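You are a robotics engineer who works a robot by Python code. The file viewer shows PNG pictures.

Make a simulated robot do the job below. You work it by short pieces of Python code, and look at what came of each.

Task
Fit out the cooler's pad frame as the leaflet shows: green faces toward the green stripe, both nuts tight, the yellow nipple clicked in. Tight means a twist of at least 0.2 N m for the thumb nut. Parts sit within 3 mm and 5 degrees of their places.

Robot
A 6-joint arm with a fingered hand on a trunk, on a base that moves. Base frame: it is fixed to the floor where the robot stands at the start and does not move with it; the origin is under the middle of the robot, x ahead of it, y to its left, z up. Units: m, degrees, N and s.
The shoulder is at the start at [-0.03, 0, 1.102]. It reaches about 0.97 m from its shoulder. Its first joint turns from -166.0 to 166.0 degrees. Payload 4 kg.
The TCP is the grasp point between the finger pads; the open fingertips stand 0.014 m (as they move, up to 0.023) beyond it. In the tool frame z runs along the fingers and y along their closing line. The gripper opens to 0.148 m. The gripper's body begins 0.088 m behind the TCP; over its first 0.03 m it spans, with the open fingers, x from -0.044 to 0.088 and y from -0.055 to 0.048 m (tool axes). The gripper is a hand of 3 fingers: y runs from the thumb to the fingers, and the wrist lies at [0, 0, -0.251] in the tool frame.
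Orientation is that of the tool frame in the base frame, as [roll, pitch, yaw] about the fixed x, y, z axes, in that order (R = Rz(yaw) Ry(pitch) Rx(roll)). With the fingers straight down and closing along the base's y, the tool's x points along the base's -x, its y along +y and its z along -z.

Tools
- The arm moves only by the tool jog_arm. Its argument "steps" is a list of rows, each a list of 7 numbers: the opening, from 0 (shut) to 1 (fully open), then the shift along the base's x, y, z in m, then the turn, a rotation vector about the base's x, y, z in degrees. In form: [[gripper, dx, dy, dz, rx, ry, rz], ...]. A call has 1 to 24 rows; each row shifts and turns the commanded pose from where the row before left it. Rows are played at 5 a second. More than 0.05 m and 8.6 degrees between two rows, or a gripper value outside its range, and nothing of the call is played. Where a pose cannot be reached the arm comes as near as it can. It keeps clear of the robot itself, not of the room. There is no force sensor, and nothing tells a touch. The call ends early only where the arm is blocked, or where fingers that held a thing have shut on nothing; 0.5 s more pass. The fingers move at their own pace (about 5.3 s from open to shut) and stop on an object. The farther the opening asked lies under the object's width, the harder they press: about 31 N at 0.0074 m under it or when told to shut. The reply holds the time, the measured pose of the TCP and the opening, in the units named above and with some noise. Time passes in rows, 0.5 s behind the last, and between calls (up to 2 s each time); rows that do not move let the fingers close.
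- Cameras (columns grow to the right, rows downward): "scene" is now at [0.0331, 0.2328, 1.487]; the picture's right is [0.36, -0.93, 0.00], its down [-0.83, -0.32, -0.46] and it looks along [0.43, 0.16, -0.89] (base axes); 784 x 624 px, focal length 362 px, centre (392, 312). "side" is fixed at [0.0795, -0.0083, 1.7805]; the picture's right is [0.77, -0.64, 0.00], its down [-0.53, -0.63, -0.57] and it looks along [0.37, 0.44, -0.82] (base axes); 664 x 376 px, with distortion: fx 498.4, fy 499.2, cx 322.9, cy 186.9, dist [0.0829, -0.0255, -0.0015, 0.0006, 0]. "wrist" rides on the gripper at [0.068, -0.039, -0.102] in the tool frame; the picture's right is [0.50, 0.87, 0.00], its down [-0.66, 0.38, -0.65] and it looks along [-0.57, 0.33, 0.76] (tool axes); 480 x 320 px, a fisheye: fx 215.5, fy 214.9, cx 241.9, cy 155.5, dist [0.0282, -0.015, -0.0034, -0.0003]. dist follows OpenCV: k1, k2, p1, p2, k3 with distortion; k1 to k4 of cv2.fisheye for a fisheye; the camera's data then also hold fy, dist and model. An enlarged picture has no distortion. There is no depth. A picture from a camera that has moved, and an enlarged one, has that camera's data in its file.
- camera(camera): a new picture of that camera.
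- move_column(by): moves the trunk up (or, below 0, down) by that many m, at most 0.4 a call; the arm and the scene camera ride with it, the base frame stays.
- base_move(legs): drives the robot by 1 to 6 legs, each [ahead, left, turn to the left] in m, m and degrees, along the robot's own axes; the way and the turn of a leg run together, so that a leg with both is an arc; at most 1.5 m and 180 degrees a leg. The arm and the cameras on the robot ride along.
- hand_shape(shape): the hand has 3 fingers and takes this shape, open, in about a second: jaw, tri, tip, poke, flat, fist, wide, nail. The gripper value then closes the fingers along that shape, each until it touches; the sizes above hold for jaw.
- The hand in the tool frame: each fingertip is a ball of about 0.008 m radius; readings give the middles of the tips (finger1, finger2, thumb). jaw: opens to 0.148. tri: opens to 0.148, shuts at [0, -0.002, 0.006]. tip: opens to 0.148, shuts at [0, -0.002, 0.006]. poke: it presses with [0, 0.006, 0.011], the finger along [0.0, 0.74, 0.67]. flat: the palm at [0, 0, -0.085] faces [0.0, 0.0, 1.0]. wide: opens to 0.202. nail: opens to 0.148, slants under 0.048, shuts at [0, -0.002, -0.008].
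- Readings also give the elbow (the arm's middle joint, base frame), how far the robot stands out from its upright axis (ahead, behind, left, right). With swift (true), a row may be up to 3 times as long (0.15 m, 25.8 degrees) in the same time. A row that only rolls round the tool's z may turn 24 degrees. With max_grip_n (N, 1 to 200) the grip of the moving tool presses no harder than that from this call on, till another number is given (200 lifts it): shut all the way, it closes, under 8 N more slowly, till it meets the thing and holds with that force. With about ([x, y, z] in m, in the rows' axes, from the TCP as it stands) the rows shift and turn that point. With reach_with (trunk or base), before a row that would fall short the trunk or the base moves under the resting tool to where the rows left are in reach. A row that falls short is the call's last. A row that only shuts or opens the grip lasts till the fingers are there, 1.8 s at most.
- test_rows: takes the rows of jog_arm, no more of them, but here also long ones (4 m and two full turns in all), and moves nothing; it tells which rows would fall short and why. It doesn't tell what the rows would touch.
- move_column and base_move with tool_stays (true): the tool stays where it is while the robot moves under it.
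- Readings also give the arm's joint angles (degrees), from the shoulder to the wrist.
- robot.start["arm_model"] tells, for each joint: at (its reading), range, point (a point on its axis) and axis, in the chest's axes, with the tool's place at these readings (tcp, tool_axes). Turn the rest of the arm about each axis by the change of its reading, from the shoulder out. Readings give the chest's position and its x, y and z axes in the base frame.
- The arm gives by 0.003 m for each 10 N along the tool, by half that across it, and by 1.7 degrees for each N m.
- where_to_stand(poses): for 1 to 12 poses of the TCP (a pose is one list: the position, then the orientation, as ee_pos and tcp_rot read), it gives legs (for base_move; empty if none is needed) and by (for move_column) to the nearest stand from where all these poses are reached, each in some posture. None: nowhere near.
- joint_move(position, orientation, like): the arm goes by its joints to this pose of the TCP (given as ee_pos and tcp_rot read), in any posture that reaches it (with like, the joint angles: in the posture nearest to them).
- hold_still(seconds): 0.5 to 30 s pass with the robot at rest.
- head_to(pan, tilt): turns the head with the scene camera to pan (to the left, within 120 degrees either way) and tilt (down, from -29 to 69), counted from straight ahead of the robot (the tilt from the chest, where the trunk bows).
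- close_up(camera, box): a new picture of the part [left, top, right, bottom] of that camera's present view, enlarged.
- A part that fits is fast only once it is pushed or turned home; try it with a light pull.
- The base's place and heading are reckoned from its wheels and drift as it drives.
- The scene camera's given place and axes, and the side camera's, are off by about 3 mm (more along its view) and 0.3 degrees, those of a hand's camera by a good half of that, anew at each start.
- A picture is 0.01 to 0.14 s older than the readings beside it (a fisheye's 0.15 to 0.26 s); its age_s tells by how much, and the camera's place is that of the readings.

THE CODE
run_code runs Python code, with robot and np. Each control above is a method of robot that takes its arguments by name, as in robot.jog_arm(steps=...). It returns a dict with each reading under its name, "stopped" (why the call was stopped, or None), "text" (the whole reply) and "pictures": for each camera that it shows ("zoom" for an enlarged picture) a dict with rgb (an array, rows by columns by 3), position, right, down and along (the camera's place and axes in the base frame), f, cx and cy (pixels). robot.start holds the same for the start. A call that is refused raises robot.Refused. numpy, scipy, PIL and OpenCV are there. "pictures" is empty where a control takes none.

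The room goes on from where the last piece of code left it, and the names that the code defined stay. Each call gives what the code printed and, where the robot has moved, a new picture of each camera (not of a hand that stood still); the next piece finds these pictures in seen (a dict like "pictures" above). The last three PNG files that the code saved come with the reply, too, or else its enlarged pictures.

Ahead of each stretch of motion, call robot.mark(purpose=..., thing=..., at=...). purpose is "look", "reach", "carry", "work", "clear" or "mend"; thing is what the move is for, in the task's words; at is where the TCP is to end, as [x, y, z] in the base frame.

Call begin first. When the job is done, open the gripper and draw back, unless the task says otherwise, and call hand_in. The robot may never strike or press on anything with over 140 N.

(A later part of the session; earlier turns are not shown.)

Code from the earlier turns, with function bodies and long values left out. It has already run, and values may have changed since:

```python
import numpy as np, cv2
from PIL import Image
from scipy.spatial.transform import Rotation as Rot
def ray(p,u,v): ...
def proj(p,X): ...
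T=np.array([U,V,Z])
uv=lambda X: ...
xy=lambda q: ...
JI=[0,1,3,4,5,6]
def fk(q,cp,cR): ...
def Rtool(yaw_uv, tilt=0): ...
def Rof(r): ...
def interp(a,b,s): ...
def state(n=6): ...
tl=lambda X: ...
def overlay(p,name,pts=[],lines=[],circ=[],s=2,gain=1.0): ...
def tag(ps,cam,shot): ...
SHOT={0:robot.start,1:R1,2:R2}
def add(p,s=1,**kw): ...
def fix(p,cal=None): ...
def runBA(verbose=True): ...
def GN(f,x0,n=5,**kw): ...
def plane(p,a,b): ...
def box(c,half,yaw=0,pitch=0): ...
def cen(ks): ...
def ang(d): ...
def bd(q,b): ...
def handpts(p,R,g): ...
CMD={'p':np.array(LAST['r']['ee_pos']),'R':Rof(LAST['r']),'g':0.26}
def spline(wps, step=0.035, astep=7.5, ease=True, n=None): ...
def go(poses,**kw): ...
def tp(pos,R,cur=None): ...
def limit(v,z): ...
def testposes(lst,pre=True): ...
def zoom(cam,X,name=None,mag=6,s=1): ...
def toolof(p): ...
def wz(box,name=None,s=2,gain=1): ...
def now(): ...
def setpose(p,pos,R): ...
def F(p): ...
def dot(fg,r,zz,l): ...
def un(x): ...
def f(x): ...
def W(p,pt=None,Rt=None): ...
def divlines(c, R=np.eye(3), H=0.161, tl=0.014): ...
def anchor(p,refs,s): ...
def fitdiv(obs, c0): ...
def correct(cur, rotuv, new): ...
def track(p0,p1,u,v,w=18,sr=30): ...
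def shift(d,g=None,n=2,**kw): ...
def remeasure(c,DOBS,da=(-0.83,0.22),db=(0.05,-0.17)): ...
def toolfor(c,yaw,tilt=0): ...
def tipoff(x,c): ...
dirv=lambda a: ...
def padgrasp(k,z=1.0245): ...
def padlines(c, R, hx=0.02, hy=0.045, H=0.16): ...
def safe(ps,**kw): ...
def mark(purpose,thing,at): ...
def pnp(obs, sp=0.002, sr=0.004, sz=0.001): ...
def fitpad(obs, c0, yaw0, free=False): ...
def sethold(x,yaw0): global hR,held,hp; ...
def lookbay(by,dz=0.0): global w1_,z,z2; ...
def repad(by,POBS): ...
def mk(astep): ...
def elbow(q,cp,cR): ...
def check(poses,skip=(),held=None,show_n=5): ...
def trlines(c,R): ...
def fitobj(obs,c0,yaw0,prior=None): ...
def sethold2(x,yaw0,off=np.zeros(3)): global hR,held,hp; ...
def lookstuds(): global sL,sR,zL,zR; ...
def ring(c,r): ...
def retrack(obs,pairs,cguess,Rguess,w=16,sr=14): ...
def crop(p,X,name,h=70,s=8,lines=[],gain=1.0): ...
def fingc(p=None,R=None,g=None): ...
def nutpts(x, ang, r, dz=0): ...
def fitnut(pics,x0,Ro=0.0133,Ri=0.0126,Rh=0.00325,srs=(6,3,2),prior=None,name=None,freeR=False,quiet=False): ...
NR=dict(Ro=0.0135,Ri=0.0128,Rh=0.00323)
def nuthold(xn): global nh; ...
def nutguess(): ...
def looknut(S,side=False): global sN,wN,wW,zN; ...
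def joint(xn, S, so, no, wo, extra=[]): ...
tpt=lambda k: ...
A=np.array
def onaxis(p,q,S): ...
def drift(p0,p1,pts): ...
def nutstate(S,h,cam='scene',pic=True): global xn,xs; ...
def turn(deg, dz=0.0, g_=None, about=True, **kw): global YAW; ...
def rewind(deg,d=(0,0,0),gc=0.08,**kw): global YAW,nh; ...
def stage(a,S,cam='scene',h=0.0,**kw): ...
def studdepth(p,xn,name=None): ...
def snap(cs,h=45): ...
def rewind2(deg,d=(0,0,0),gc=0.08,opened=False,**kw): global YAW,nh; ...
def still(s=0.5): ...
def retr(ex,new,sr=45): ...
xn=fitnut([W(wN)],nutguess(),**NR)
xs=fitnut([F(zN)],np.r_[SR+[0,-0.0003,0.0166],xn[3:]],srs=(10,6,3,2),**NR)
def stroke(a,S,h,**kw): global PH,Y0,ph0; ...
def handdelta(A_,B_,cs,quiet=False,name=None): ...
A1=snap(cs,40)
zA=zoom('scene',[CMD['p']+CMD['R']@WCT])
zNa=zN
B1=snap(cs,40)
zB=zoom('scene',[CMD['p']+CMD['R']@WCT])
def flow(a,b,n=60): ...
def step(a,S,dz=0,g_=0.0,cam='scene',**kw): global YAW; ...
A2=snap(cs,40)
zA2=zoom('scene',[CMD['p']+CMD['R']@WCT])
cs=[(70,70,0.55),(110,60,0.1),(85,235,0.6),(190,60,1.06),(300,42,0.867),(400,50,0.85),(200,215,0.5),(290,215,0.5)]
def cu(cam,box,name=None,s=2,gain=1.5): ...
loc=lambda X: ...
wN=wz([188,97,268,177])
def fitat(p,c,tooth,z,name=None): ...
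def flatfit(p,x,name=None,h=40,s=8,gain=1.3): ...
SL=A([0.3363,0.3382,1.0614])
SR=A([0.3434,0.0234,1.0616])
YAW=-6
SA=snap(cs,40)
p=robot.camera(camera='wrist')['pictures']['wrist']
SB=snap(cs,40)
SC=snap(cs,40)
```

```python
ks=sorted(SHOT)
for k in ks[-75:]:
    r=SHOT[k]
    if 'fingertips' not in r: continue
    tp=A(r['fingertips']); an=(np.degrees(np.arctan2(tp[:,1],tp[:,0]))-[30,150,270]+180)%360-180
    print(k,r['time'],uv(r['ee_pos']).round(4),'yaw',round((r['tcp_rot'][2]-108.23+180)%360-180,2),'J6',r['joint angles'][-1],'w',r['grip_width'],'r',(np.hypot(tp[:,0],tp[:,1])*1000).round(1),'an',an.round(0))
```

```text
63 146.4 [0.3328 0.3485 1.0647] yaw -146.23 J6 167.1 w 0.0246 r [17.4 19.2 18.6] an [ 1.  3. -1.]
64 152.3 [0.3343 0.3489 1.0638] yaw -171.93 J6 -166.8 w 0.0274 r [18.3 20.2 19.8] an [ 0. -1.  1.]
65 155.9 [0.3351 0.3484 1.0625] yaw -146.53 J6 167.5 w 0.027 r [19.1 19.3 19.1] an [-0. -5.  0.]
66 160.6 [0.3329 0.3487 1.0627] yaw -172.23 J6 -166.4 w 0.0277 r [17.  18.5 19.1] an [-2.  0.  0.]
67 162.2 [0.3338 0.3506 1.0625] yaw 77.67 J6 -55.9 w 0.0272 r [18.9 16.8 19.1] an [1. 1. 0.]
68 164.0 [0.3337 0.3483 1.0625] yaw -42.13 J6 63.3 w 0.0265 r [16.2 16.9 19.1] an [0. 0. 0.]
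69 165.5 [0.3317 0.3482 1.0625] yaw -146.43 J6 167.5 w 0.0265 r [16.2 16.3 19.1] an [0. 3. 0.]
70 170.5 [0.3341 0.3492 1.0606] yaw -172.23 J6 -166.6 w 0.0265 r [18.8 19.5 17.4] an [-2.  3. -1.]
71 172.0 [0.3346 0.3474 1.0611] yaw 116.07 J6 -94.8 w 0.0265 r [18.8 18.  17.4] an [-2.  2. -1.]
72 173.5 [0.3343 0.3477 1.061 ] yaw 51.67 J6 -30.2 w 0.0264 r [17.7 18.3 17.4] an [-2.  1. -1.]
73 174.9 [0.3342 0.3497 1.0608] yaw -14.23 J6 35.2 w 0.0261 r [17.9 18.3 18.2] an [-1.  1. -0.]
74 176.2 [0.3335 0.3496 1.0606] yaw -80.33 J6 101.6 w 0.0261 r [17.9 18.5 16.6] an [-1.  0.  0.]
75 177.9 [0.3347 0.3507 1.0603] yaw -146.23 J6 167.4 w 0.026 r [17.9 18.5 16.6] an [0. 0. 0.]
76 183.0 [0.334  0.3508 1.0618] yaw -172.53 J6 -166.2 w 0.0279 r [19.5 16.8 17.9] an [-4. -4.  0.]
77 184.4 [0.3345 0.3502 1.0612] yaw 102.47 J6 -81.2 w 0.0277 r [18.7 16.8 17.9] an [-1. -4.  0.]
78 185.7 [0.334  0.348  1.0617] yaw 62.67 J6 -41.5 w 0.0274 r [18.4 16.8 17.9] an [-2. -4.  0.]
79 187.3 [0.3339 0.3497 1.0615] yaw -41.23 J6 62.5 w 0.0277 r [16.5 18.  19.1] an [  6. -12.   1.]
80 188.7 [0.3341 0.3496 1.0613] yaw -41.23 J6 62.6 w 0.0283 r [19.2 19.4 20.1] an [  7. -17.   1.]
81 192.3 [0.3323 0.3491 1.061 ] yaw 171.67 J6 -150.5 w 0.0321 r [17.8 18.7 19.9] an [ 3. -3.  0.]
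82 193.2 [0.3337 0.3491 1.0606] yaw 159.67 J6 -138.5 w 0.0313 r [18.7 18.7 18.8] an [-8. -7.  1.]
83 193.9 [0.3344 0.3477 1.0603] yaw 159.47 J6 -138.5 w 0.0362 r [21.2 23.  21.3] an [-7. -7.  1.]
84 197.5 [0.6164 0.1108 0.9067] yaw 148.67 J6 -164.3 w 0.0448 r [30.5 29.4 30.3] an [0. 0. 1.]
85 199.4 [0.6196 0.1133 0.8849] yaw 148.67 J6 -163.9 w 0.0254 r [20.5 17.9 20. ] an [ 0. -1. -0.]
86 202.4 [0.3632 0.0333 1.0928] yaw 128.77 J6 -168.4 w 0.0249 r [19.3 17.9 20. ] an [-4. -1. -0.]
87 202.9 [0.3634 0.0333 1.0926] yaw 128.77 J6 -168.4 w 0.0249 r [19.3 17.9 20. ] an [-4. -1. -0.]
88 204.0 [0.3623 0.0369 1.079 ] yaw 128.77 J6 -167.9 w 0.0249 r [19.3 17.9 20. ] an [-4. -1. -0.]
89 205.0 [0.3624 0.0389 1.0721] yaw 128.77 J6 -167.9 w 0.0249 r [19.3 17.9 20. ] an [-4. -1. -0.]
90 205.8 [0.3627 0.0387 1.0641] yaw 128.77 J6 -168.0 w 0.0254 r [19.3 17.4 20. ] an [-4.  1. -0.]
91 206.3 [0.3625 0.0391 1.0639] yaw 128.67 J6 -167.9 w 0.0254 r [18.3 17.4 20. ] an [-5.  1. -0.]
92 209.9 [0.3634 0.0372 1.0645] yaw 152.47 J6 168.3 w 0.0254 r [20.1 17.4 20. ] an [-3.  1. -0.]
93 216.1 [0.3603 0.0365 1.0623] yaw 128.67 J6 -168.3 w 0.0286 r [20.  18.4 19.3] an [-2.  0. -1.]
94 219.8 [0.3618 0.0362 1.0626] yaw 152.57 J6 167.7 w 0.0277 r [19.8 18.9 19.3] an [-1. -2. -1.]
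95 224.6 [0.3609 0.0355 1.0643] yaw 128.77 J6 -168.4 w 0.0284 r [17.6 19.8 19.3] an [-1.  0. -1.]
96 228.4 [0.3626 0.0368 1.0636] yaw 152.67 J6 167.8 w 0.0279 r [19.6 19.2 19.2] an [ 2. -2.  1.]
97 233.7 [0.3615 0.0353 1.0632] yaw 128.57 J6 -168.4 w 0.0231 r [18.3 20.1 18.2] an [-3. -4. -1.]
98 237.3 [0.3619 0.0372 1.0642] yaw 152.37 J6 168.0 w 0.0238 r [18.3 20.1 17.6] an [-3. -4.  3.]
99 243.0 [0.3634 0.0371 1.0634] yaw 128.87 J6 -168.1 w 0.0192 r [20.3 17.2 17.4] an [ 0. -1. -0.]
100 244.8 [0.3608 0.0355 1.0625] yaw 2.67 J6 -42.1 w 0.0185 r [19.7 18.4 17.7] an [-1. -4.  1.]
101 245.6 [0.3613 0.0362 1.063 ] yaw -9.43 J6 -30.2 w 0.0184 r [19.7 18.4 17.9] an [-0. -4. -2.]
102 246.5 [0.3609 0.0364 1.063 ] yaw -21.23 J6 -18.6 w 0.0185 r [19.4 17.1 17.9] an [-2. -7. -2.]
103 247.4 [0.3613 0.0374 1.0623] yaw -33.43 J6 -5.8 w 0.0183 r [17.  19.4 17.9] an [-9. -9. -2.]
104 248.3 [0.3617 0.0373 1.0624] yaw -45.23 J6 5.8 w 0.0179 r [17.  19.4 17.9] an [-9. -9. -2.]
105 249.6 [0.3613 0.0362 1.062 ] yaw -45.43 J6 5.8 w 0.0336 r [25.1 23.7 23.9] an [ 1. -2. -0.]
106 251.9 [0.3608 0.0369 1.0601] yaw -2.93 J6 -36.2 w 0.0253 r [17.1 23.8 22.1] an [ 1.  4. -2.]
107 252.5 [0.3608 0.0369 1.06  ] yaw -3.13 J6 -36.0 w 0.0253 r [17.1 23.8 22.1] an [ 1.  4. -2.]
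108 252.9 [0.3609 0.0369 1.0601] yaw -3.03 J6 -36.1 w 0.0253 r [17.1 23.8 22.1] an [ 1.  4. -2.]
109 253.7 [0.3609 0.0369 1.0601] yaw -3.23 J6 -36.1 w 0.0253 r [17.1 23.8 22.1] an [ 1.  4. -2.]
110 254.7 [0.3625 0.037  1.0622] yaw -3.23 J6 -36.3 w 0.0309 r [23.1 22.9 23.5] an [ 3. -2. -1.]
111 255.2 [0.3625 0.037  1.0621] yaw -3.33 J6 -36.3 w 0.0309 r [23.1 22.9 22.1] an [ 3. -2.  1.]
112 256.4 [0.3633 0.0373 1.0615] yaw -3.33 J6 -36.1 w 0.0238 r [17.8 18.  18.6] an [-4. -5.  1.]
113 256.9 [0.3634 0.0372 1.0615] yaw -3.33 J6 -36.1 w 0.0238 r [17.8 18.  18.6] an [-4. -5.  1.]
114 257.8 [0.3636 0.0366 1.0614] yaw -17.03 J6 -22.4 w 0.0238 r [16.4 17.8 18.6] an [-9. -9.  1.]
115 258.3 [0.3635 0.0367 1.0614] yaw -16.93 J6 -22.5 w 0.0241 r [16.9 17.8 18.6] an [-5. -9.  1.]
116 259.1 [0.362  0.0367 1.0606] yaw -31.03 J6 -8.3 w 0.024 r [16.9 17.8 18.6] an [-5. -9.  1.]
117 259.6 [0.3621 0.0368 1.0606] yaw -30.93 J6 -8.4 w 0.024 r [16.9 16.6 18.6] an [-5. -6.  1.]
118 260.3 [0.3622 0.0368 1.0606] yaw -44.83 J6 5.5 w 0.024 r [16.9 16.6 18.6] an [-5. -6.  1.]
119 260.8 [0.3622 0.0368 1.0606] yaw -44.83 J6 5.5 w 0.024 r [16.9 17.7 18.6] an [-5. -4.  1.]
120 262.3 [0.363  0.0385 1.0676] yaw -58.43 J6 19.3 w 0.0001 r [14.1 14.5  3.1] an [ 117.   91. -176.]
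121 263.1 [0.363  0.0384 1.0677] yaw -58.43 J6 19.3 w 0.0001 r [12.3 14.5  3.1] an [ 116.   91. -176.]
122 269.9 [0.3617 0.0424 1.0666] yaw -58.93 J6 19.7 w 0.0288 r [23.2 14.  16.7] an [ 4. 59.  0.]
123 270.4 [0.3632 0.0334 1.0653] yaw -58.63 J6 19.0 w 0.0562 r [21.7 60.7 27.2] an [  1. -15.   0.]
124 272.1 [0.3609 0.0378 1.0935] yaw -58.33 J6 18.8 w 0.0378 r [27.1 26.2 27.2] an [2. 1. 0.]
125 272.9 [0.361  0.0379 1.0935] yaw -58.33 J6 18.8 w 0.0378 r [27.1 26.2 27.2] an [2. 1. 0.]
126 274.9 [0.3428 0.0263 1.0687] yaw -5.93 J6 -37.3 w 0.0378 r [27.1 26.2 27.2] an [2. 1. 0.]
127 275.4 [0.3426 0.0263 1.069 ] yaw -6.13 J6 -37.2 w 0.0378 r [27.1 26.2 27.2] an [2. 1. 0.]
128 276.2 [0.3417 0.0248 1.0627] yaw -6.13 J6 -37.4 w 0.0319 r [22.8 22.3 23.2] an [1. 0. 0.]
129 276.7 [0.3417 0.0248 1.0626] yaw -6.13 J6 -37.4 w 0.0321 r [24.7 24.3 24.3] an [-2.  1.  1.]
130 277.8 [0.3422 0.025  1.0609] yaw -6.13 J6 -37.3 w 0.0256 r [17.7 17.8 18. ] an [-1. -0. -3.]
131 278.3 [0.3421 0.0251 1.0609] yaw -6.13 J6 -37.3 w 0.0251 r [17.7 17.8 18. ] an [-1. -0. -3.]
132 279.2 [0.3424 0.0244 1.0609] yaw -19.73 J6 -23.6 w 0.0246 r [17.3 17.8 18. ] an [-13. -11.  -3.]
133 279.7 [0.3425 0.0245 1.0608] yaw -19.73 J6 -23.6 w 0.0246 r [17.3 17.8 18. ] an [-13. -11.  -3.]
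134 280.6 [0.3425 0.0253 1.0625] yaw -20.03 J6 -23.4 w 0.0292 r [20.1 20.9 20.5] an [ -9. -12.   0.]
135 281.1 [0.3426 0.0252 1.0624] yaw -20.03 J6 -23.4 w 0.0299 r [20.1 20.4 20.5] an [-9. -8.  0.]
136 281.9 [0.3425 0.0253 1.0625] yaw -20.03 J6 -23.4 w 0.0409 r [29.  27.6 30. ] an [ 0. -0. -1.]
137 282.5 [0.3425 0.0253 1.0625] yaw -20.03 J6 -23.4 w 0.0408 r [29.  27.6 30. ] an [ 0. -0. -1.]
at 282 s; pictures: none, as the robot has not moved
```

```python
for k in ks:
    r=SHOT[k]
    if 'fingertips' not in r or k<76: continue
    q=A(r['joint angles'])[JI]; a,b,_=fk(q,A(r['chest position']),A(r['chest axes']).T)
    print(k,'z',r['ee_pos'][2],'ee-fk',(uv(A(r['ee_pos'])-a)*1000).round(1),'rot',np.degrees(uv(Rot.from_matrix(Rof(r)@b.T).as_rotvec())).round(2),q,r['chest position'],r['robot x, y, heading'])
```

```text
t [-0.01  0.07 -0.11] [ -22.3  -18.6  110.2   -4.6   77.2 -138.5] [-0.0983, 0.2406, 0.981] [-0.0335, 0.2589, 16.4]
84 z 0.9067 ee-fk [-1.9  0.9 -1.2] rot [-0.03 -0.01 -0.14] [  13.1   31.3   64.1    3.    72.9 -164.3] [-0.0983, 0.2407, 0.9811] [-0.0335, 0.2589, 16.4]
85 z 0.8849 ee-fk [-0.3  0.5  0. ] rot [-0.12 -0.05 -0.14] [  12.6   32.2   66.3    2.8   69.5 -163.9] [-0.0986, 0.2405, 0.981] [-0.0335, 0.2589, 16.4]
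86 z 1.0928 ee-fk [ 0.  -0.  -0.2] rot [0.05 0.12 0.11] [  37.8   -5.1   91.7    7.2   83.7 -168.4] [-0.0984, 0.2406, 0.981] [-0.0335, 0.2589, 16.4]
87 z 1.0926 ee-fk [-0.1  0.   0.4] rot [0.12 0.05 0.01] [  37.7   -5.    91.7    7.1   83.7 -168.4] [-0.0983, 0.2406, 0.981] [-0.0335, 0.2589, 16.4]
88 z 1.079 ee-fk [-0.9  0.1 -0.4] rot [ 0.09 -0.02  0.07] [  37.    -5.3   94.1    7.    81.6 -167.9] [-0.0983, 0.2406, 0.981] [-0.0335, 0.2589, 16.4]
89 z 1.0721 ee-fk [-0.5  1.4  0. ] rot [0.13 0.05 0.02] [  36.8   -5.4   95.4    7.    80.3 -167.9] [-0.0983, 0.2406, 0.981] [-0.0335, 0.2589, 16.4]
90 z 1.0641 ee-fk [-0.1  0.9 -0.7] rot [-0.02  0.03 -0.01] [  36.7   -5.4   96.6    7.1   79.1 -168. ] [-0.0981, 0.2406, 0.9811] [-0.0335, 0.2589, 16.4]
91 z 1.0639 ee-fk [-0.1  0.9 -1.7] rot [-0.    0.   -0.14] [  36.6   -5.6   96.7    7.    79.  -167.9] [-0.0981, 0.2404, 0.9811] [-0.0335, 0.2589, 16.4]
92 z 1.0645 ee-fk [ 0.6 -0.4  0.2] rot [ 0.    0.09 -0.  ] [ 36.7  -5.4  96.7   7.1  78.9 168.3] [-0.0984, 0.2406, 0.981] [-0.0335, 0.2589, 16.4]
93 z 1.0623 ee-fk [-2.   0.5 -0.6] rot [ 0.13  0.08 -0.18] [  36.9   -5.2   96.7    7.1   78.9 -168.3] [-0.0983, 0.2406, 0.981] [-0.0335, 0.2589, 16.4]
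94 z 1.0626 ee-fk [-0.9  0.1 -0.4] rot [-0.02  0.02 -0.01] [ 37.1  -5.   96.5   7.5  79.1 167.7] [-0.0985, 0.2406, 0.981] [-0.0335, 0.2589, 16.4]
95 z 1.0643 ee-fk [-0.9 -1.  -0.4] rot [-0.03  0.12 -0.1 ] [  37.    -5.1   96.3    7.2   79.5 -168.4] [-0.0984, 0.2407, 0.981] [-0.0335, 0.2589, 16.4]
96 z 1.0636 ee-fk [ 0.5  0.5 -0.6] rot [0.07 0.02 0.03] [ 37.   -5.2  96.5   7.3  79.2 167.8] [-0.0984, 0.2404, 0.981] [-0.0335, 0.2589, 16.4]
97 z 1.0632 ee-fk [-0.5  0.2 -1.2] rot [0.02 0.18 0.06] [  37.3   -5.2   96.5    7.5   79.1 -168.4] [-0.0983, 0.2405, 0.981] [-0.0335, 0.2589, 16.4]
98 z 1.0642 ee-fk [-0.5  1.6 -0. ] rot [-0.04 -0.    0.05] [ 37.1  -5.1  96.4   7.4  79.2 168. ] [-0.0985, 0.2403, 0.981] [-0.0335, 0.2589, 16.4]
99 z 1.0634 ee-fk [-0.   0.6  0. ] rot [-0.13  0.03  0.13] [  36.8   -5.1   96.5    7.2   79.  -168.1] [-0.0983, 0.2405, 0.981] [-0.0335, 0.2589, 16.4]
100 z 1.0625 ee-fk [-0.9  0.3 -1. ] rot [-0.01 -0.01  0.11] [ 37.   -5.   96.4   7.1  79.3 -42.1] [-0.0984, 0.2403, 0.9811] [-0.0335, 0.2589, 16.4]
101 z 1.063 ee-fk [0.4 0.7 0.2] rot [-0.15 -0.11  0.03] [ 37.1  -5.   96.5   7.2  79.4 -30.2] [-0.0984, 0.2403, 0.981] [-0.0335, 0.2589, 16.4]
102 z 1.063 ee-fk [0.3 0.8 0.3] rot [-0.06 -0.03  0.1 ] [ 37.3  -5.2  96.8   7.5  79.1 -18.6] [-0.0984, 0.2402, 0.981] [-0.0335, 0.2589, 16.4]
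103 z 1.0623 ee-fk [-0.2  0.3 -0.3] rot [-0.02 -0.13 -0.02] [36.7 -5.  96.5  6.9 79.4 -5.8] [-0.0986, 0.2405, 0.981] [-0.0335, 0.2589, 16.4]
104 z 1.0624 ee-fk [-0.5  0.3 -0.9] rot [0.03 0.05 0.02] [36.9 -4.9 96.3  7.2 79.5  5.8] [-0.0986, 0.2409, 0.981] [-0.0335, 0.2589, 16.4]
105 z 1.062 ee-fk [-0.8  0.4 -0.8] rot [ 0.09  0.12 -0.07] [37.  -5.  96.5  7.2 79.2  5.8] [-0.0984, 0.2406, 0.981] [-0.0335, 0.2589, 16.4]
106 z 1.0601 ee-fk [-0.4 -0.2 -1.6] rot [-0.   -0.04  0.11] [ 36.7  -5.2  96.9   6.9  78.9 -36.2] [-0.0987, 0.2406, 0.981] [-0.0335, 0.2589, 16.4]
107 z 1.06 ee-fk [-0.3  0.5 -1.7] rot [ 0.07 -0.03 -0.05] [ 36.6  -5.2  96.9   6.6  78.8 -36. ] [-0.0987, 0.2406, 0.981] [-0.0335, 0.2589, 16.4]
108 z 1.0601 ee-fk [-0.7  0.1 -2.1] rot [-0.1   0.23 -0.04] [ 36.6  -5.2  96.8   6.7  78.9 -36.1] [-0.0986, 0.2406, 0.981] [-0.0335, 0.2589, 16.4]
109 z 1.0601 ee-fk [ 0.1  0.3 -1.6] rot [ 0.05 -0.06 -0.13] [ 36.7  -5.2  96.9   6.7  78.9 -36.1] [-0.0986, 0.2407, 0.981] [-0.0335, 0.2589, 16.4]
110 z 1.0622 ee-fk [-0.1  0.1 -0.7] rot [-0.19 -0.01 -0.04] [ 36.9  -5.1  96.6   7.3  79.1 -36.3] [-0.0983, 0.2406, 0.981] [-0.0335, 0.2589, 16.4]
111 z 1.0621 ee-fk [-0.2  1.  -0.8] rot [-0.11  0.06 -0.05] [ 37.   -5.1  96.6   7.3  79.  -36.3] [-0.0983, 0.2406, 0.981] [-0.0335, 0.2589, 16.4]
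112 z 1.0615 ee-fk [ 0.2 -0.2 -0.6] rot [-0.2  -0.02 -0.03] [ 36.8  -5.1  96.7   7.3  79.  -36.1] [-0.0982, 0.2407, 0.981] [-0.0335, 0.2589, 16.4]
113 z 1.0615 ee-fk [ 0.3 -0.2 -0.6] rot [-0.2  -0.02 -0.03] [ 36.8  -5.1  96.7   7.3  79.  -36.1] [-0.0982, 0.2407, 0.981] [-0.0335, 0.2589, 16.4]
114 z 1.0614 ee-fk [ 0.3  0.  -0.5] rot [-0.01  0.   -0.05] [ 36.8  -5.   96.6   7.2  79.  -22.4] [-0.0982, 0.2406, 0.981] [-0.0335, 0.2589, 16.4]
115 z 1.0614 ee-fk [ 0.3  0.1 -0.6] rot [-0.01  0.01 -0.05] [ 36.8  -5.   96.6   7.2  79.  -22.5] [-0.0982, 0.2406, 0.981] [-0.0335, 0.2589, 16.4]
116 z 1.0606 ee-fk [-0.8  0.4 -1.4] rot [ 0.01 -0.01  0.03] [36.8 -5.  96.6  7.1 79.  -8.3] [-0.0983, 0.2406, 0.981] [-0.0335, 0.2589, 16.4]
117 z 1.0606 ee-fk [-0.9  0.5 -1.4] rot [0.06 0.07 0.03] [36.8 -5.  96.6  7.1 79.  -8.4] [-0.0982, 0.2406, 0.981] [-0.0335, 0.2589, 16.4]
118 z 1.0606 ee-fk [-0.6 -0.9  0.4] rot [ 0.   -0.01 -0.08] [36.7 -5.  96.6  7.  79.   5.5] [-0.0989, 0.2416, 0.9794] [-0.0335, 0.2588, 16.4]
119 z 1.0606 ee-fk [-0.5 -1.   0.3] rot [ 0.   -0.01 -0.09] [36.7 -5.  96.6  7.  79.   5.5] [-0.099, 0.2417, 0.9795] [-0.0335, 0.2589, 16.4]
120 z 1.0676 ee-fk [ 0.1  0.9 -1. ] rot [ 0.01 -0.03  0.11] [36.8 -5.1 95.7  7.1 80.  19.3] [-0.0987, 0.2409, 0.9812] [-0.0335, 0.2589, 16.4]
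121 z 1.0677 ee-fk [ 0.1  0.8 -0.8] rot [ 0.01 -0.03  0.11] [36.8 -5.1 95.7  7.1 80.  19.3] [-0.0987, 0.2409, 0.9811] [-0.0335, 0.2589, 16.4]
122 z 1.0666 ee-fk [-0.9  0.6 -0.1] rot [0.12 0.04 0.02] [36.7 -5.1 96.   7.5 80.1 19.7] [-0.0993, 0.242, 0.9809] [-0.0336, 0.2589, 16.4]
123 z 1.0653 ee-fk [1.  0.1 0.3] rot [ 0.05 -0.09 -0.  ] [37.1 -4.8 95.7  7.2 79.9 19. ] [-0.0985, 0.2392, 0.9802] [-0.0333, 0.2585, 16.4]
124 z 1.0935 ee-fk [-0.3  1.6  2.6] rot [-0.02 -0.02  0.05] [37.6 -5.4 92.2  7.3 83.9 18.8] [-0.0983, 0.2399, 0.9799] [-0.0335, 0.2589, 16.4]
125 z 1.0935 ee-fk [-0.2  1.7  2.6] rot [-0.02 -0.02  0.05] [37.6 -5.4 92.2  7.3 83.9 18.8] [-0.0983, 0.2399, 0.9799] [-0.0335, 0.2589, 16.4]
126 z 1.0687 ee-fk [-0.7  1.7 -0.1] rot [-0.05 -0.01  0.07] [ 40.7  -6.1  97.1   8.2  80.3 -37.3] [-0.0983, 0.2399, 0.9799] [-0.0335, 0.2589, 16.4]
127 z 1.069 ee-fk [-0.9  1.4 -0.5] rot [ 0.02  0.07 -0.04] [ 40.7  -6.2  97.1   8.2  80.3 -37.2] [-0.0983, 0.2399, 0.9799] [-0.0335, 0.2589, 16.4]
128 z 1.0627 ee-fk [-0.5  0.4  1. ] rot [ 0.05  0.06 -0.06] [ 40.7  -6.2  98.4   8.2  79.  -37.4] [-0.0984, 0.2399, 0.9799] [-0.0335, 0.2589, 16.4]
129 z 1.0626 ee-fk [-0.6  0.5  0.9] rot [ 0.05  0.06 -0.06] [ 40.7  -6.2  98.4   8.2  79.  -37.4] [-0.0983, 0.2399, 0.9799] [-0.0335, 0.2589, 16.4]
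130 z 1.0609 ee-fk [-0.5 -0.1 -0.1] rot [ 0.05  0.04 -0.05] [ 40.6  -6.2  98.5   8.2  78.9 -37.3] [-0.0983, 0.2402, 0.9799] [-0.0335, 0.2589, 16.4]
131 z 1.0609 ee-fk [-0.6 -0.1 -0.1] rot [ 0.05  0.04 -0.05] [ 40.6  -6.2  98.5   8.2  78.9 -37.3] [-0.0983, 0.2402, 0.9799] [-0.0335, 0.2589, 16.4]
132 z 1.0609 ee-fk [-0.3 -0.1  0.1] rot [ 0.07 -0.02 -0.06] [ 40.5  -6.2  98.5   8.1  78.9 -23.6] [-0.0981, 0.2395, 0.9799] [-0.0335, 0.2588, 16.4]
133 z 1.0608 ee-fk [-0.5 -0.1 -0. ] rot [ 0.11  0.07 -0.06] [ 40.5  -6.2  98.5   8.1  78.9 -23.6] [-0.0979, 0.2396, 0.98] [-0.0335, 0.2589, 16.4]
134 z 1.0625 ee-fk [0.1 0.7 0.8] rot [-0.01 -0.07 -0.08] [ 40.6  -6.2  98.4   8.1  79.  -23.4] [-0.0983, 0.2399, 0.98] [-0.0335, 0.2589, 16.4]
135 z 1.0624 ee-fk [-0.1  0.4  0.8] rot [-0.09 -0.01 -0.06] [ 40.6  -6.2  98.4   8.2  79.  -23.4] [-0.0983, 0.2399, 0.9799] [-0.0335, 0.2589, 16.4]
136 z 1.0625 ee-fk [0.1 0.7 0.9] rot [-0.05 -0.17 -0.08] [ 40.6  -6.2  98.4   8.1  79.  -23.4] [-0.0983, 0.2399, 0.9799] [-0.0335, 0.2589, 16.4]
137 z 1.0625 ee-fk [0.1 0.7 0.9] rot [-0.05 -0.17 -0.08] [ 40.6  -6.2  98.4   8.1  79.  -23.4] [-0.0983, 0.2399, 0.9799] [-0.0335, 0.2589, 16.4]
at 282 s; pictures: none, as the robot has not moved
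```

```python
print([(k,list(SHOT[k].get('pictures',{}))) for k in ks if k>=99])
def ispic(v): return isinstance(v,dict) and 'rgb' in v
for k,v in list(globals().items()):
    if ispic(v): print(k,v.get('cam'),v.get('shot'),end=' | ')
    elif isinstance(v,list) and len(v) and ispic(v[0]): print('LIST',k,len(v),v[0].get('cam'),v[0].get('shot'),end=' | ')
```

```text
[(99, []), (100, []), (101, []), (102, []), (103, []), (104, []), (105, []), (106, []), (107, []), (108, []), (109, []), (110, []), (111, []), (112, []), (113, []), (114, []), (115, []), (116, []), (117, []), (118, []), (119, []), (120, []), (121, []), (122, []), (123, []), (124, []), (125, []), (126, []), (127, []), (128, []), (129, []), (130, []), (131, []), (132, []), (133, []), (134, []), (135, []), (136, []), (137, [])]
p None None | p1 None None | p2 None None | p3 None None | fA scene 0 | fB scene 0 | fC None None | gA side 0 | gB side 0 | gC side 0 | hA scene 0 | hB scene 0 | hC scene 0 | iA side 0 | iB side 0 | iC side 0 | jA None None | jB None None | jC side None | w1 wrist 85 | z scene 48 | kA None None | kB None None | kC None None | lA None None | lB None None | lC None None | sc None None | sd None None | mA scene 1 | mB wrist 1 | mC wrist 1 | n1 scene 1 | n2 scene 1 | n3 scene 1 | n4 scene 1 | o1 scene 2 | o2 scene 2 | o3 scene 2 | o4 scene 2 | o6 scene 2 | o7 scene 2 | o8 wrist 2 | o9 wrist 2 | q2 side 0 | r1 scene 4 | r2 scene 4 | r3 scene 4 | w1_ wrist 49 | w2_ wrist 38 | z2 side 0 | f0 scene 4 | wA wrist 6 | wB wrist 6 | wC wrist 6 | zz2 side 0 | ww wrist 10 | tA scene 33 | tB side 0 | c1 scene 125 | pc scene None | wT wrist 48 | n1_ side 0 | n2_ wrist 48 | zL scene 125 | zR scene 125 | sL side 0 | sR side 0 | z1 scene 84 | s2 side 0 | wb wrist 54 | s1 side 0 | pw wrist 125 | zL0 scene 56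 | zR0 scene 56 | zN scene 137 | wN wrist 137 | wW wrist 137 | sN side 0 | LIST A1 7 wrist 104 | LIST B1 7 wrist 105 | wnip wrist 84 | znip scene 84 | snip side 0 | wnip2 wrist 85 | wN0 wrist 86 | zN0 scene 86 | sN0 side 0 | wW0 wrist 86 | zA scene 104 | sA side 0 | zLa scene 104 | zNa scene 104 | zB scene 105 | sB side 0 | zLb scene 105 | LIST A2 7 wrist 119 | zA2 scene 119 | sA2 side 0 | LIST A3 8 wrist 121 | LIST B3 8 wrist 123 | c2 side 0 | c3 wrist 125 | zC scene 125 | LIST SA 8 wrist 133 | LIST SB 8 wrist 135 | LIST SC 8 wrist 137 |
at 282 s; pictures: none, as the robot has not moved
```

```python
im=np.vstack([np.hstack([cv2.resize(q['rgb'],(220,220)) for q in L]) for L in (A1,B1,A2)])
Image.fromarray(im).save('a.png')
p104=xy(A([0.3617,0.0373,1.0624])); R104=Rtool(-45.4)
for q in A1:
    w=W(q,p104,R104); h,w_=q['rgb'].shape[:2]; o,d=ray(w,w_/2,h/2); print(uv(o).round(3),uv(d).round(2),q['rgb'].shape,q['f'])
```

```text
[0.382 0.114 1.165] [-0.56  0.3  -0.77] (480, 480, 3) 270.1
[0.382 0.114 1.165] [-0.55  0.1  -0.83] (480, 480, 3) 581.6
[0.382 0.114 1.165] [-0.87 -0.38 -0.32] (480, 480, 3) 506.6
[0.382 0.114 1.165] [-0.19 -0.2  -0.96] (480, 480, 3) 988.7
[0.382 0.114 1.165] [ 0.36 -0.21 -0.91] (480, 480, 3) 741.9
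[0.382 0.114 1.165] [ 0.61 -0.05 -0.79] (480, 480, 3) 245.5
[0.382 0.114 1.165] [-0.44 -0.74 -0.51] (480, 480, 3) 1103.7
at 282 s; pictures: a.png
```

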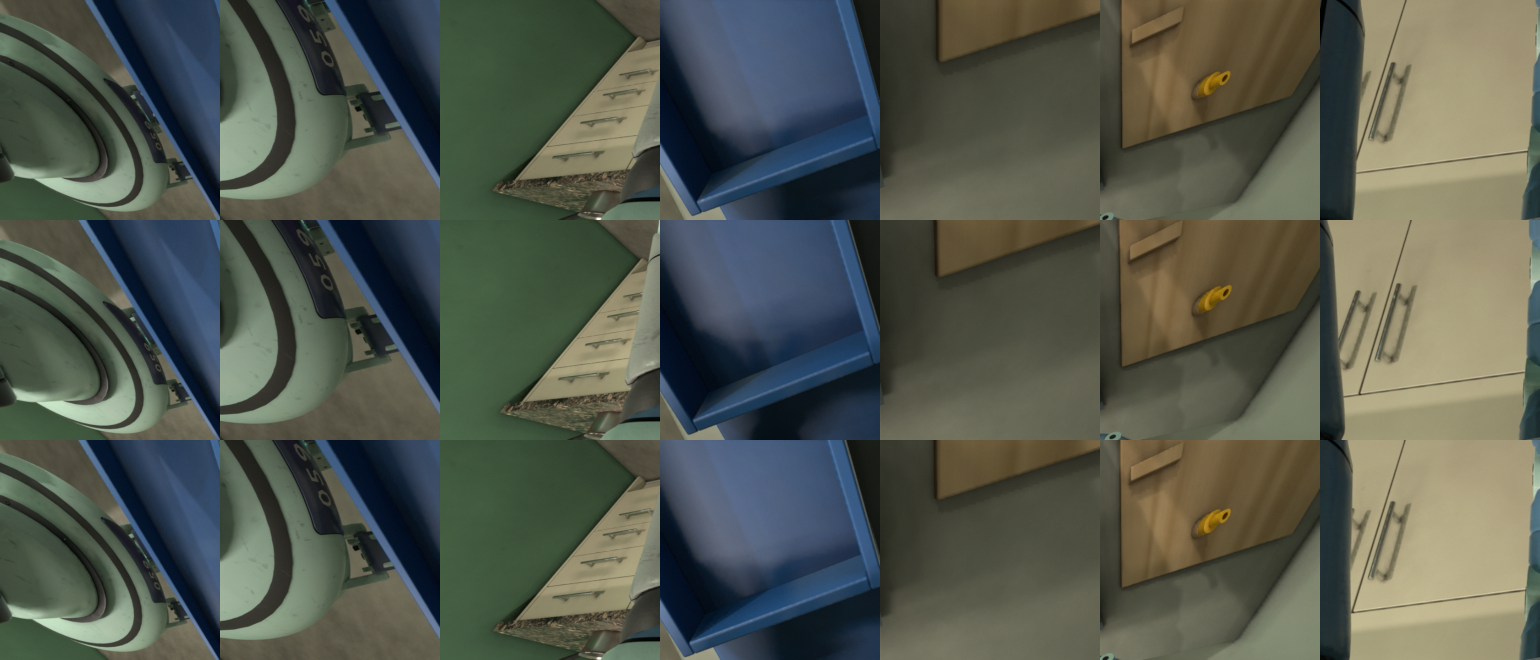

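```python
sv=dict(CMD); CMD.update(p=p104,R=R104)
c7=[(0,0,0.6),(0,0,0.5),(0,0,0.6),(0,0,1.06),(0,0,0.867),(0,0,0.867),(0,0,0.5)]
handdelta(A2,B1,c7,name='a.png')
idx=[2,3,4,5,6]
handdelta([A2[i] for i in idx],[B1[i] for i in idx],[c7[i] for i in idx])
CMD.update(sv)
handdelta(SA,SC,cs,name='b.png',quiet=True)
idx=[2,3,4,5,6,7]
handdelta([SA[i] for i in idx],[SC[i] for i in idx],[cs[i] for i in idx],quiet=True)
```

```text
(0, 0, 0.6) 8 [2.9  4.27] [2.49 2.12]
(0, 0, 0.5) 14 [5.34 8.26] [1.04 1.59]
(0, 0, 0.6) 10 [11.02  3.13] [1.55 0.36]
(0, 0, 1.06) 3 [ 6.58 -6.16] [0.42 2.02]
(0, 0, 0.867) 1 [ 1.51 -5.49] [0. 0.]
(0, 0, 0.867) 5 [ 0.05 -2.59] [1.35 2.09]
(0, 0, 0.5) 1 [13.43  3.67] [0. 0.]
hand moved mm [-1.34 -0.36  0.67] deg [ 0.135  0.002 -0.723] mad 0.18
(0, 0, 0.6) 10 [11.02  3.13] [1.55 0.36]
(0, 0, 1.06) 3 [ 6.58 -6.16] [0.42 2.02]
(0, 0, 0.867) 1 [ 1.51 -5.49] [0. 0.]
(0, 0, 0.867) 5 [ 0.05 -2.59] [1.35 2.09]
(0, 0, 0.5) 1 [13.43  3.67] [0. 0.]
hand moved mm [-1.34 -0.35  0.67] deg [ 0.133 -0.003 -0.727] mad 0.08
hand moved mm [-0.31  0.54  1.24] deg [ 0.009 -0.039 -0.217] mad 0.2
hand moved mm [-0.3   0.55  1.27] deg [ 0.025 -0.019 -0.213] mad 0.2
at 282 s; pictures: a.png, b.png
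```

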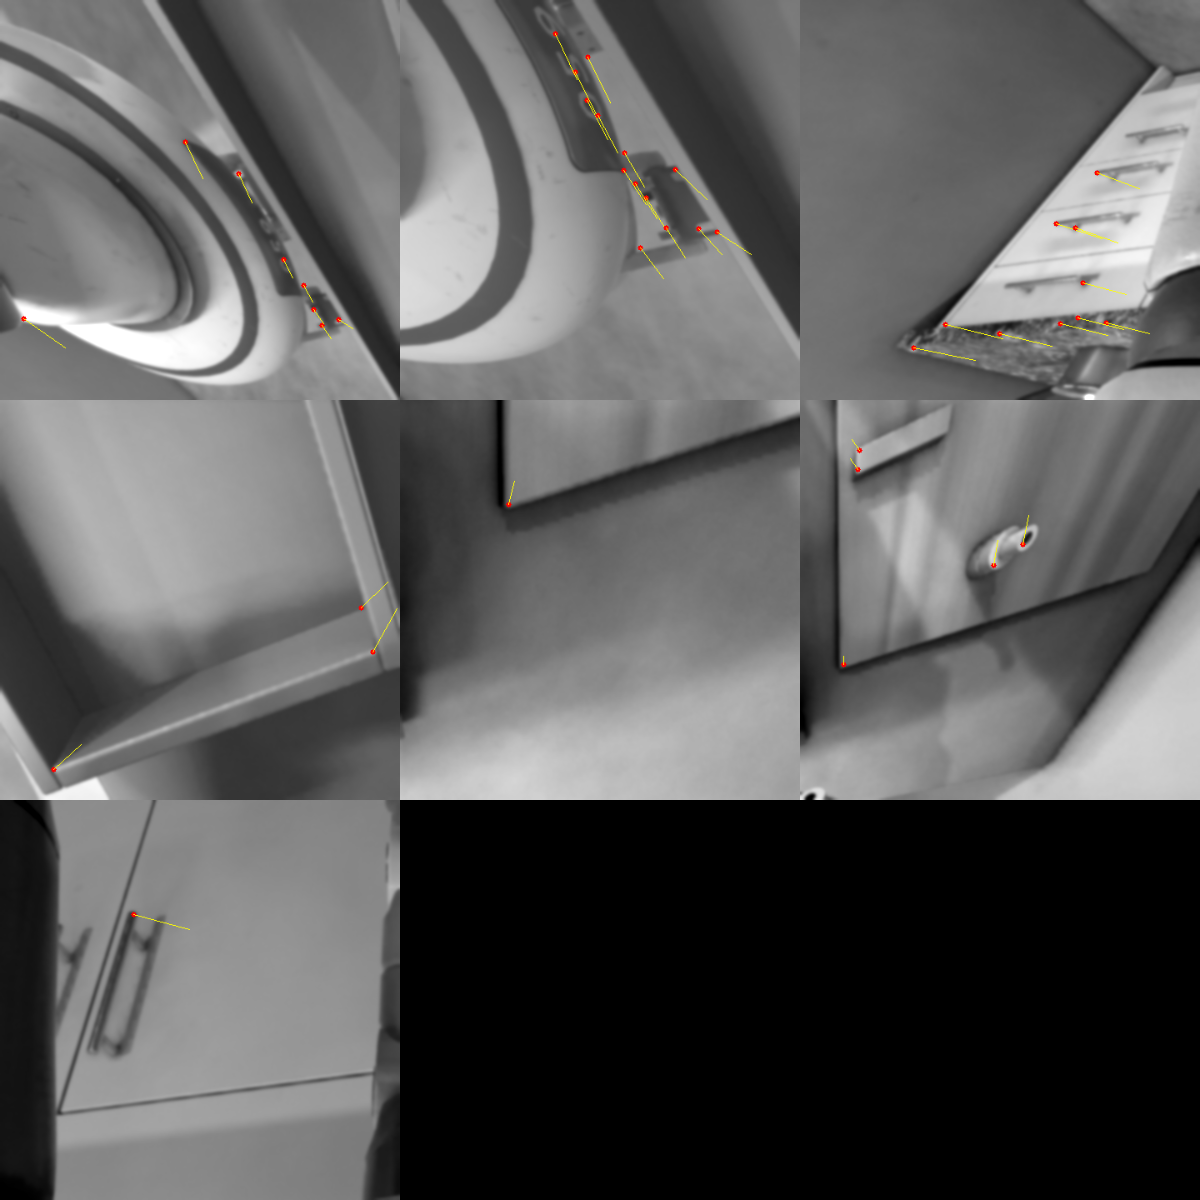

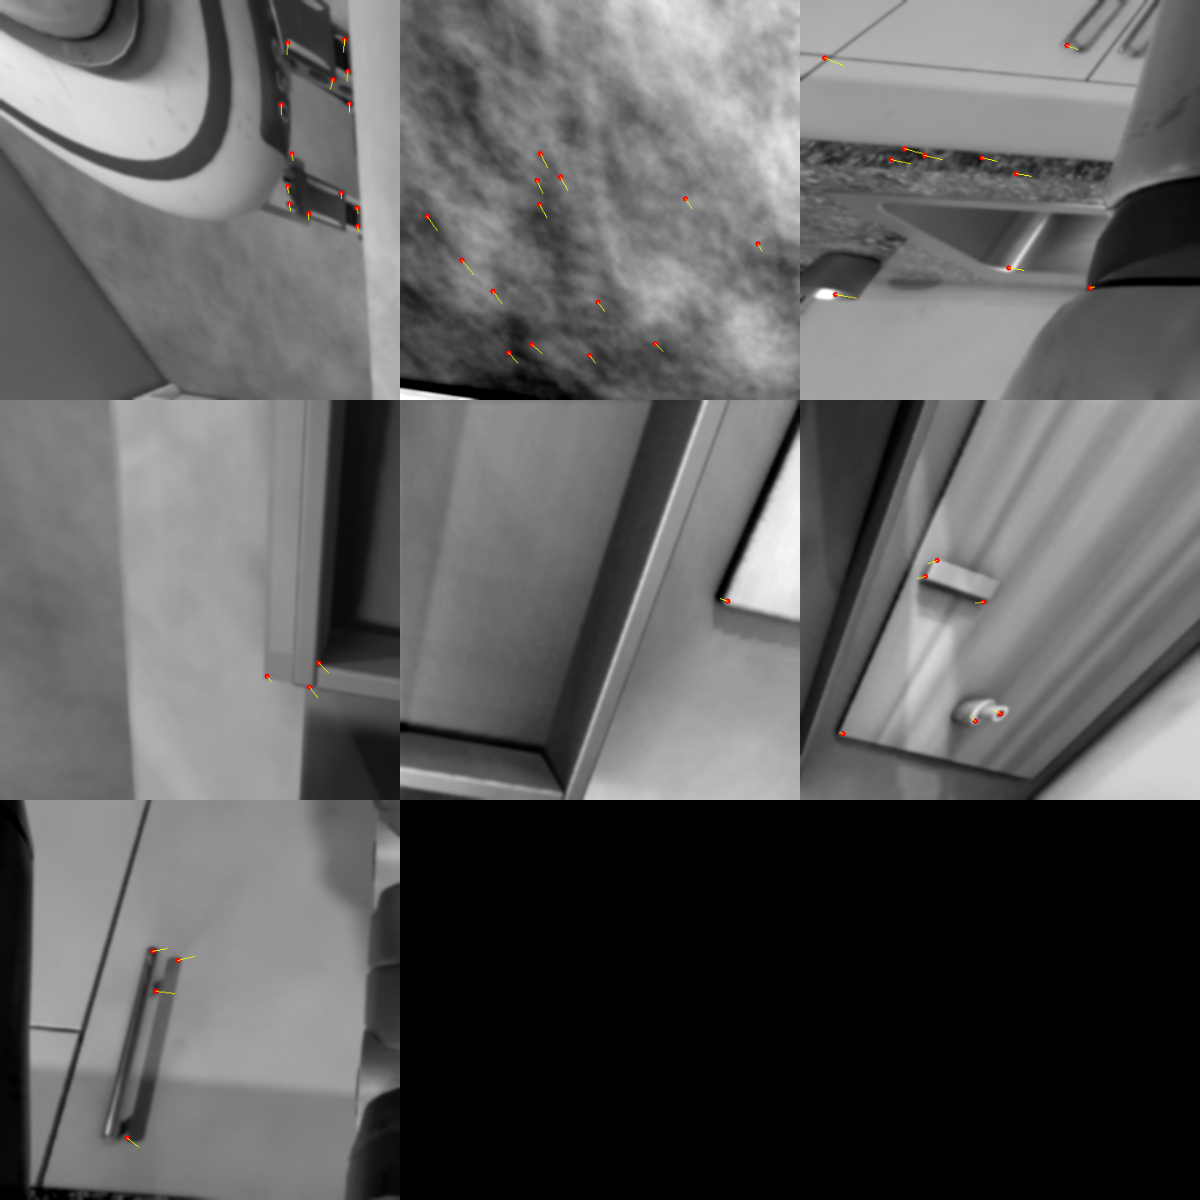

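```python
for nm,z_ in (('104',zA),('105',zB),('119',zA2)):
    x=fitnut([F(z_)],np.r_[0.3628,0.036,1.0605,0,0,0],name='a.png' if nm=='119' else None,srs=(14,10,6,3,2),prior=lambda x:[(x[2]-1.0605)/0.003],**NR)
print(xs,np.degrees(xs[5])%15, (np.degrees(xs[5])+3.715)%15)
overlay(F(zA2),'b.png',s=2,gain=1.4)
```

```text
nut [0.3638 0.0349 1.0599] rel CMD mm [21.81  8.63 -3.18] tilt [-0.77  2.38] phase 4.61 R [13.5  12.79  3.26] n [20]
nut [0.364  0.0347 1.0603] rel CMD mm [21.95  8.44 -2.76] tilt [-6.77  4.22] phase -0.71 R [13.5  12.79  3.27] n [14]
nut [0.3618 0.0342 1.0595] rel CMD mm [19.81  7.95 -3.56] tilt [1.95 5.03] phase 1.02 R [13.5  12.79  3.2 ] n [12]
[ 0.3429  0.0239  1.0608 -0.0037 -0.0011  0.1939  0.0135  0.0128  0.0032] 11.111074719992525 14.826074719992524
at 282 s; pictures: a.png, b.png
```

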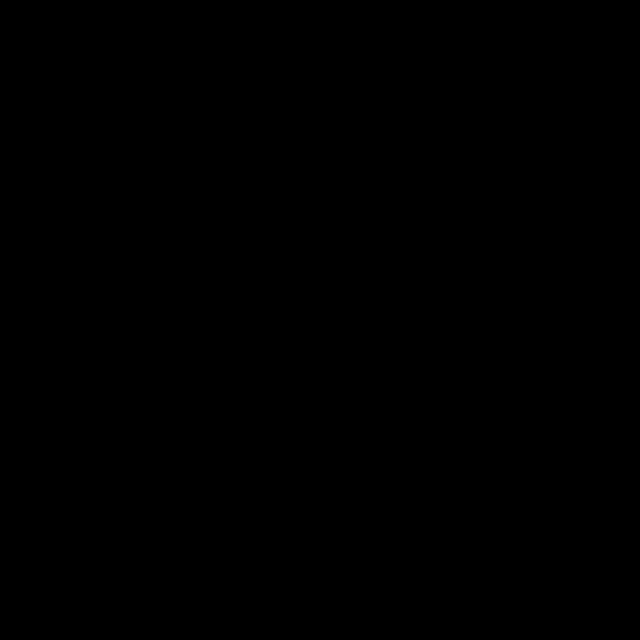

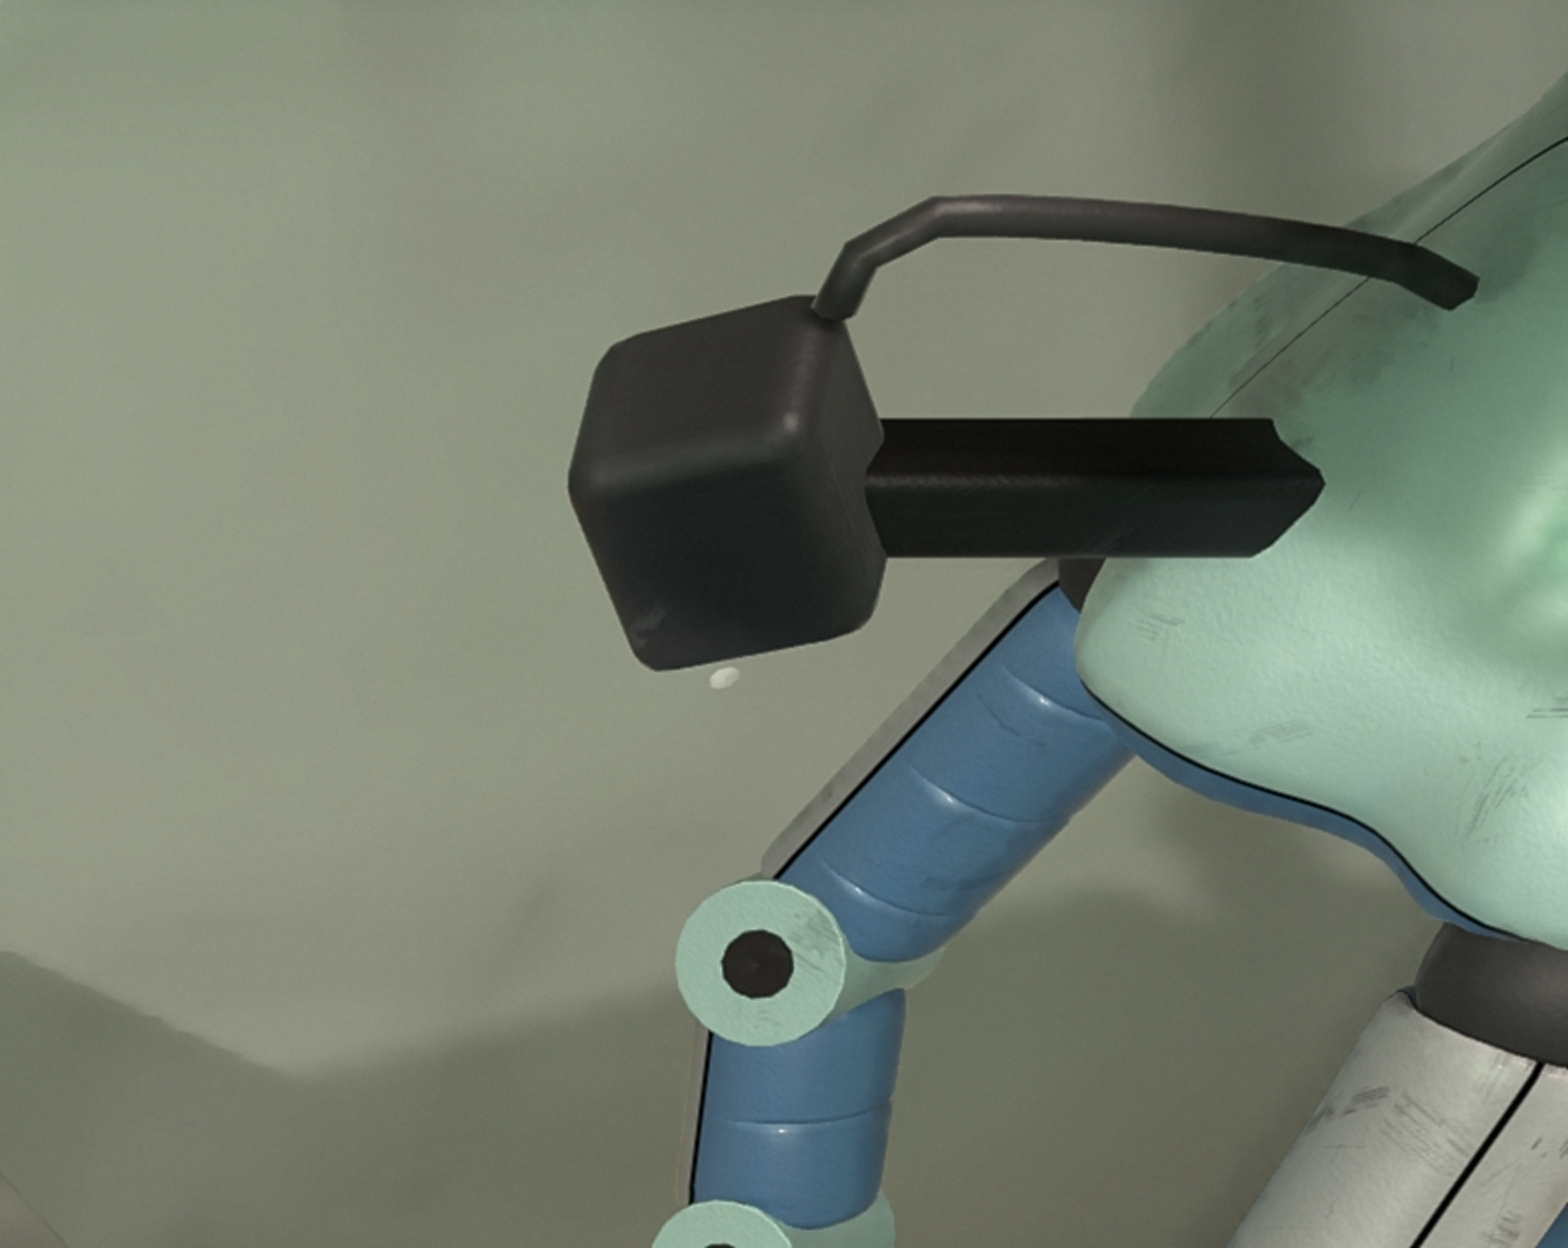

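```python
best=None
for ph in (0,5,10):
    x=fitnut([F(zNa)],np.r_[0.3628,0.036,1.0605,0,0,np.radians(ph)],srs=(14,10,6,3,2),prior=lambda x:[(x[2]-1.0605)/0.003],name='a.png',**NR)
x104=x
def unwrap(p,x,a0=60,a1=260):
    aa=np.radians(np.arange(a0,a1,0.125)); zz=np.arange(0.0005,-0.012,-0.00005)
    Aa,Zz=np.meshgrid(aa,zz); X=np.c_[x[0]+0.0131*np.cos(Aa.ravel()),x[1]+0.0131*np.sin(Aa.ravel()),x[2]+Zz.ravel()]
    q=proj(p,X@T); im=cv2.remap(p['rgb'],(q[:,0]-.5).reshape(Aa.shape).astype('f4'),(q[:,1]-.5).reshape(Aa.shape).astype('f4'),cv2.INTER_CUBIC)
    im=np.clip(im*2.5,0,255).astype('uint8')
    for a in range(a0,a1,10): cv2.putText(im,str(a),(int((a-a0)*8),245),0,0.4,(255,255,255),1); cv2.line(im,(int((a-a0)*8),225),(int((a-a0)*8),250),(255,255,255),1)
    return im
print(xy(A([1,2,3.])),A([1,2,3.])@T)
Image.fromarray(np.vstack([unwrap(F(zNa),x104),unwrap(F(zN),xs),unwrap(W(wN),xn)])).save('b.png')
```

```text
nut [0.3626 0.0361 1.0604] rel CMD mm [20.64  9.81 -2.71] tilt [-5.58 -2.15] phase -2.29 R [13.5  12.8   3.25] n [18]
nut [0.3631 0.0351 1.0603] rel CMD mm [21.13  8.83 -2.78] tilt [-3.03 -1.02] phase 2.16 R [13.5  12.79  3.28] n [16]
nut [0.3635 0.0346 1.0609] rel CMD mm [21.54  8.29 -2.23] tilt [-0.23  2.47] phase 12.8 R [13.5  12.8   3.28] n [14]
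[0.3243 2.2124 3.    ] [0.3243 2.2124 3.    ]
at 282 s; pictures: a.png, b.png
```

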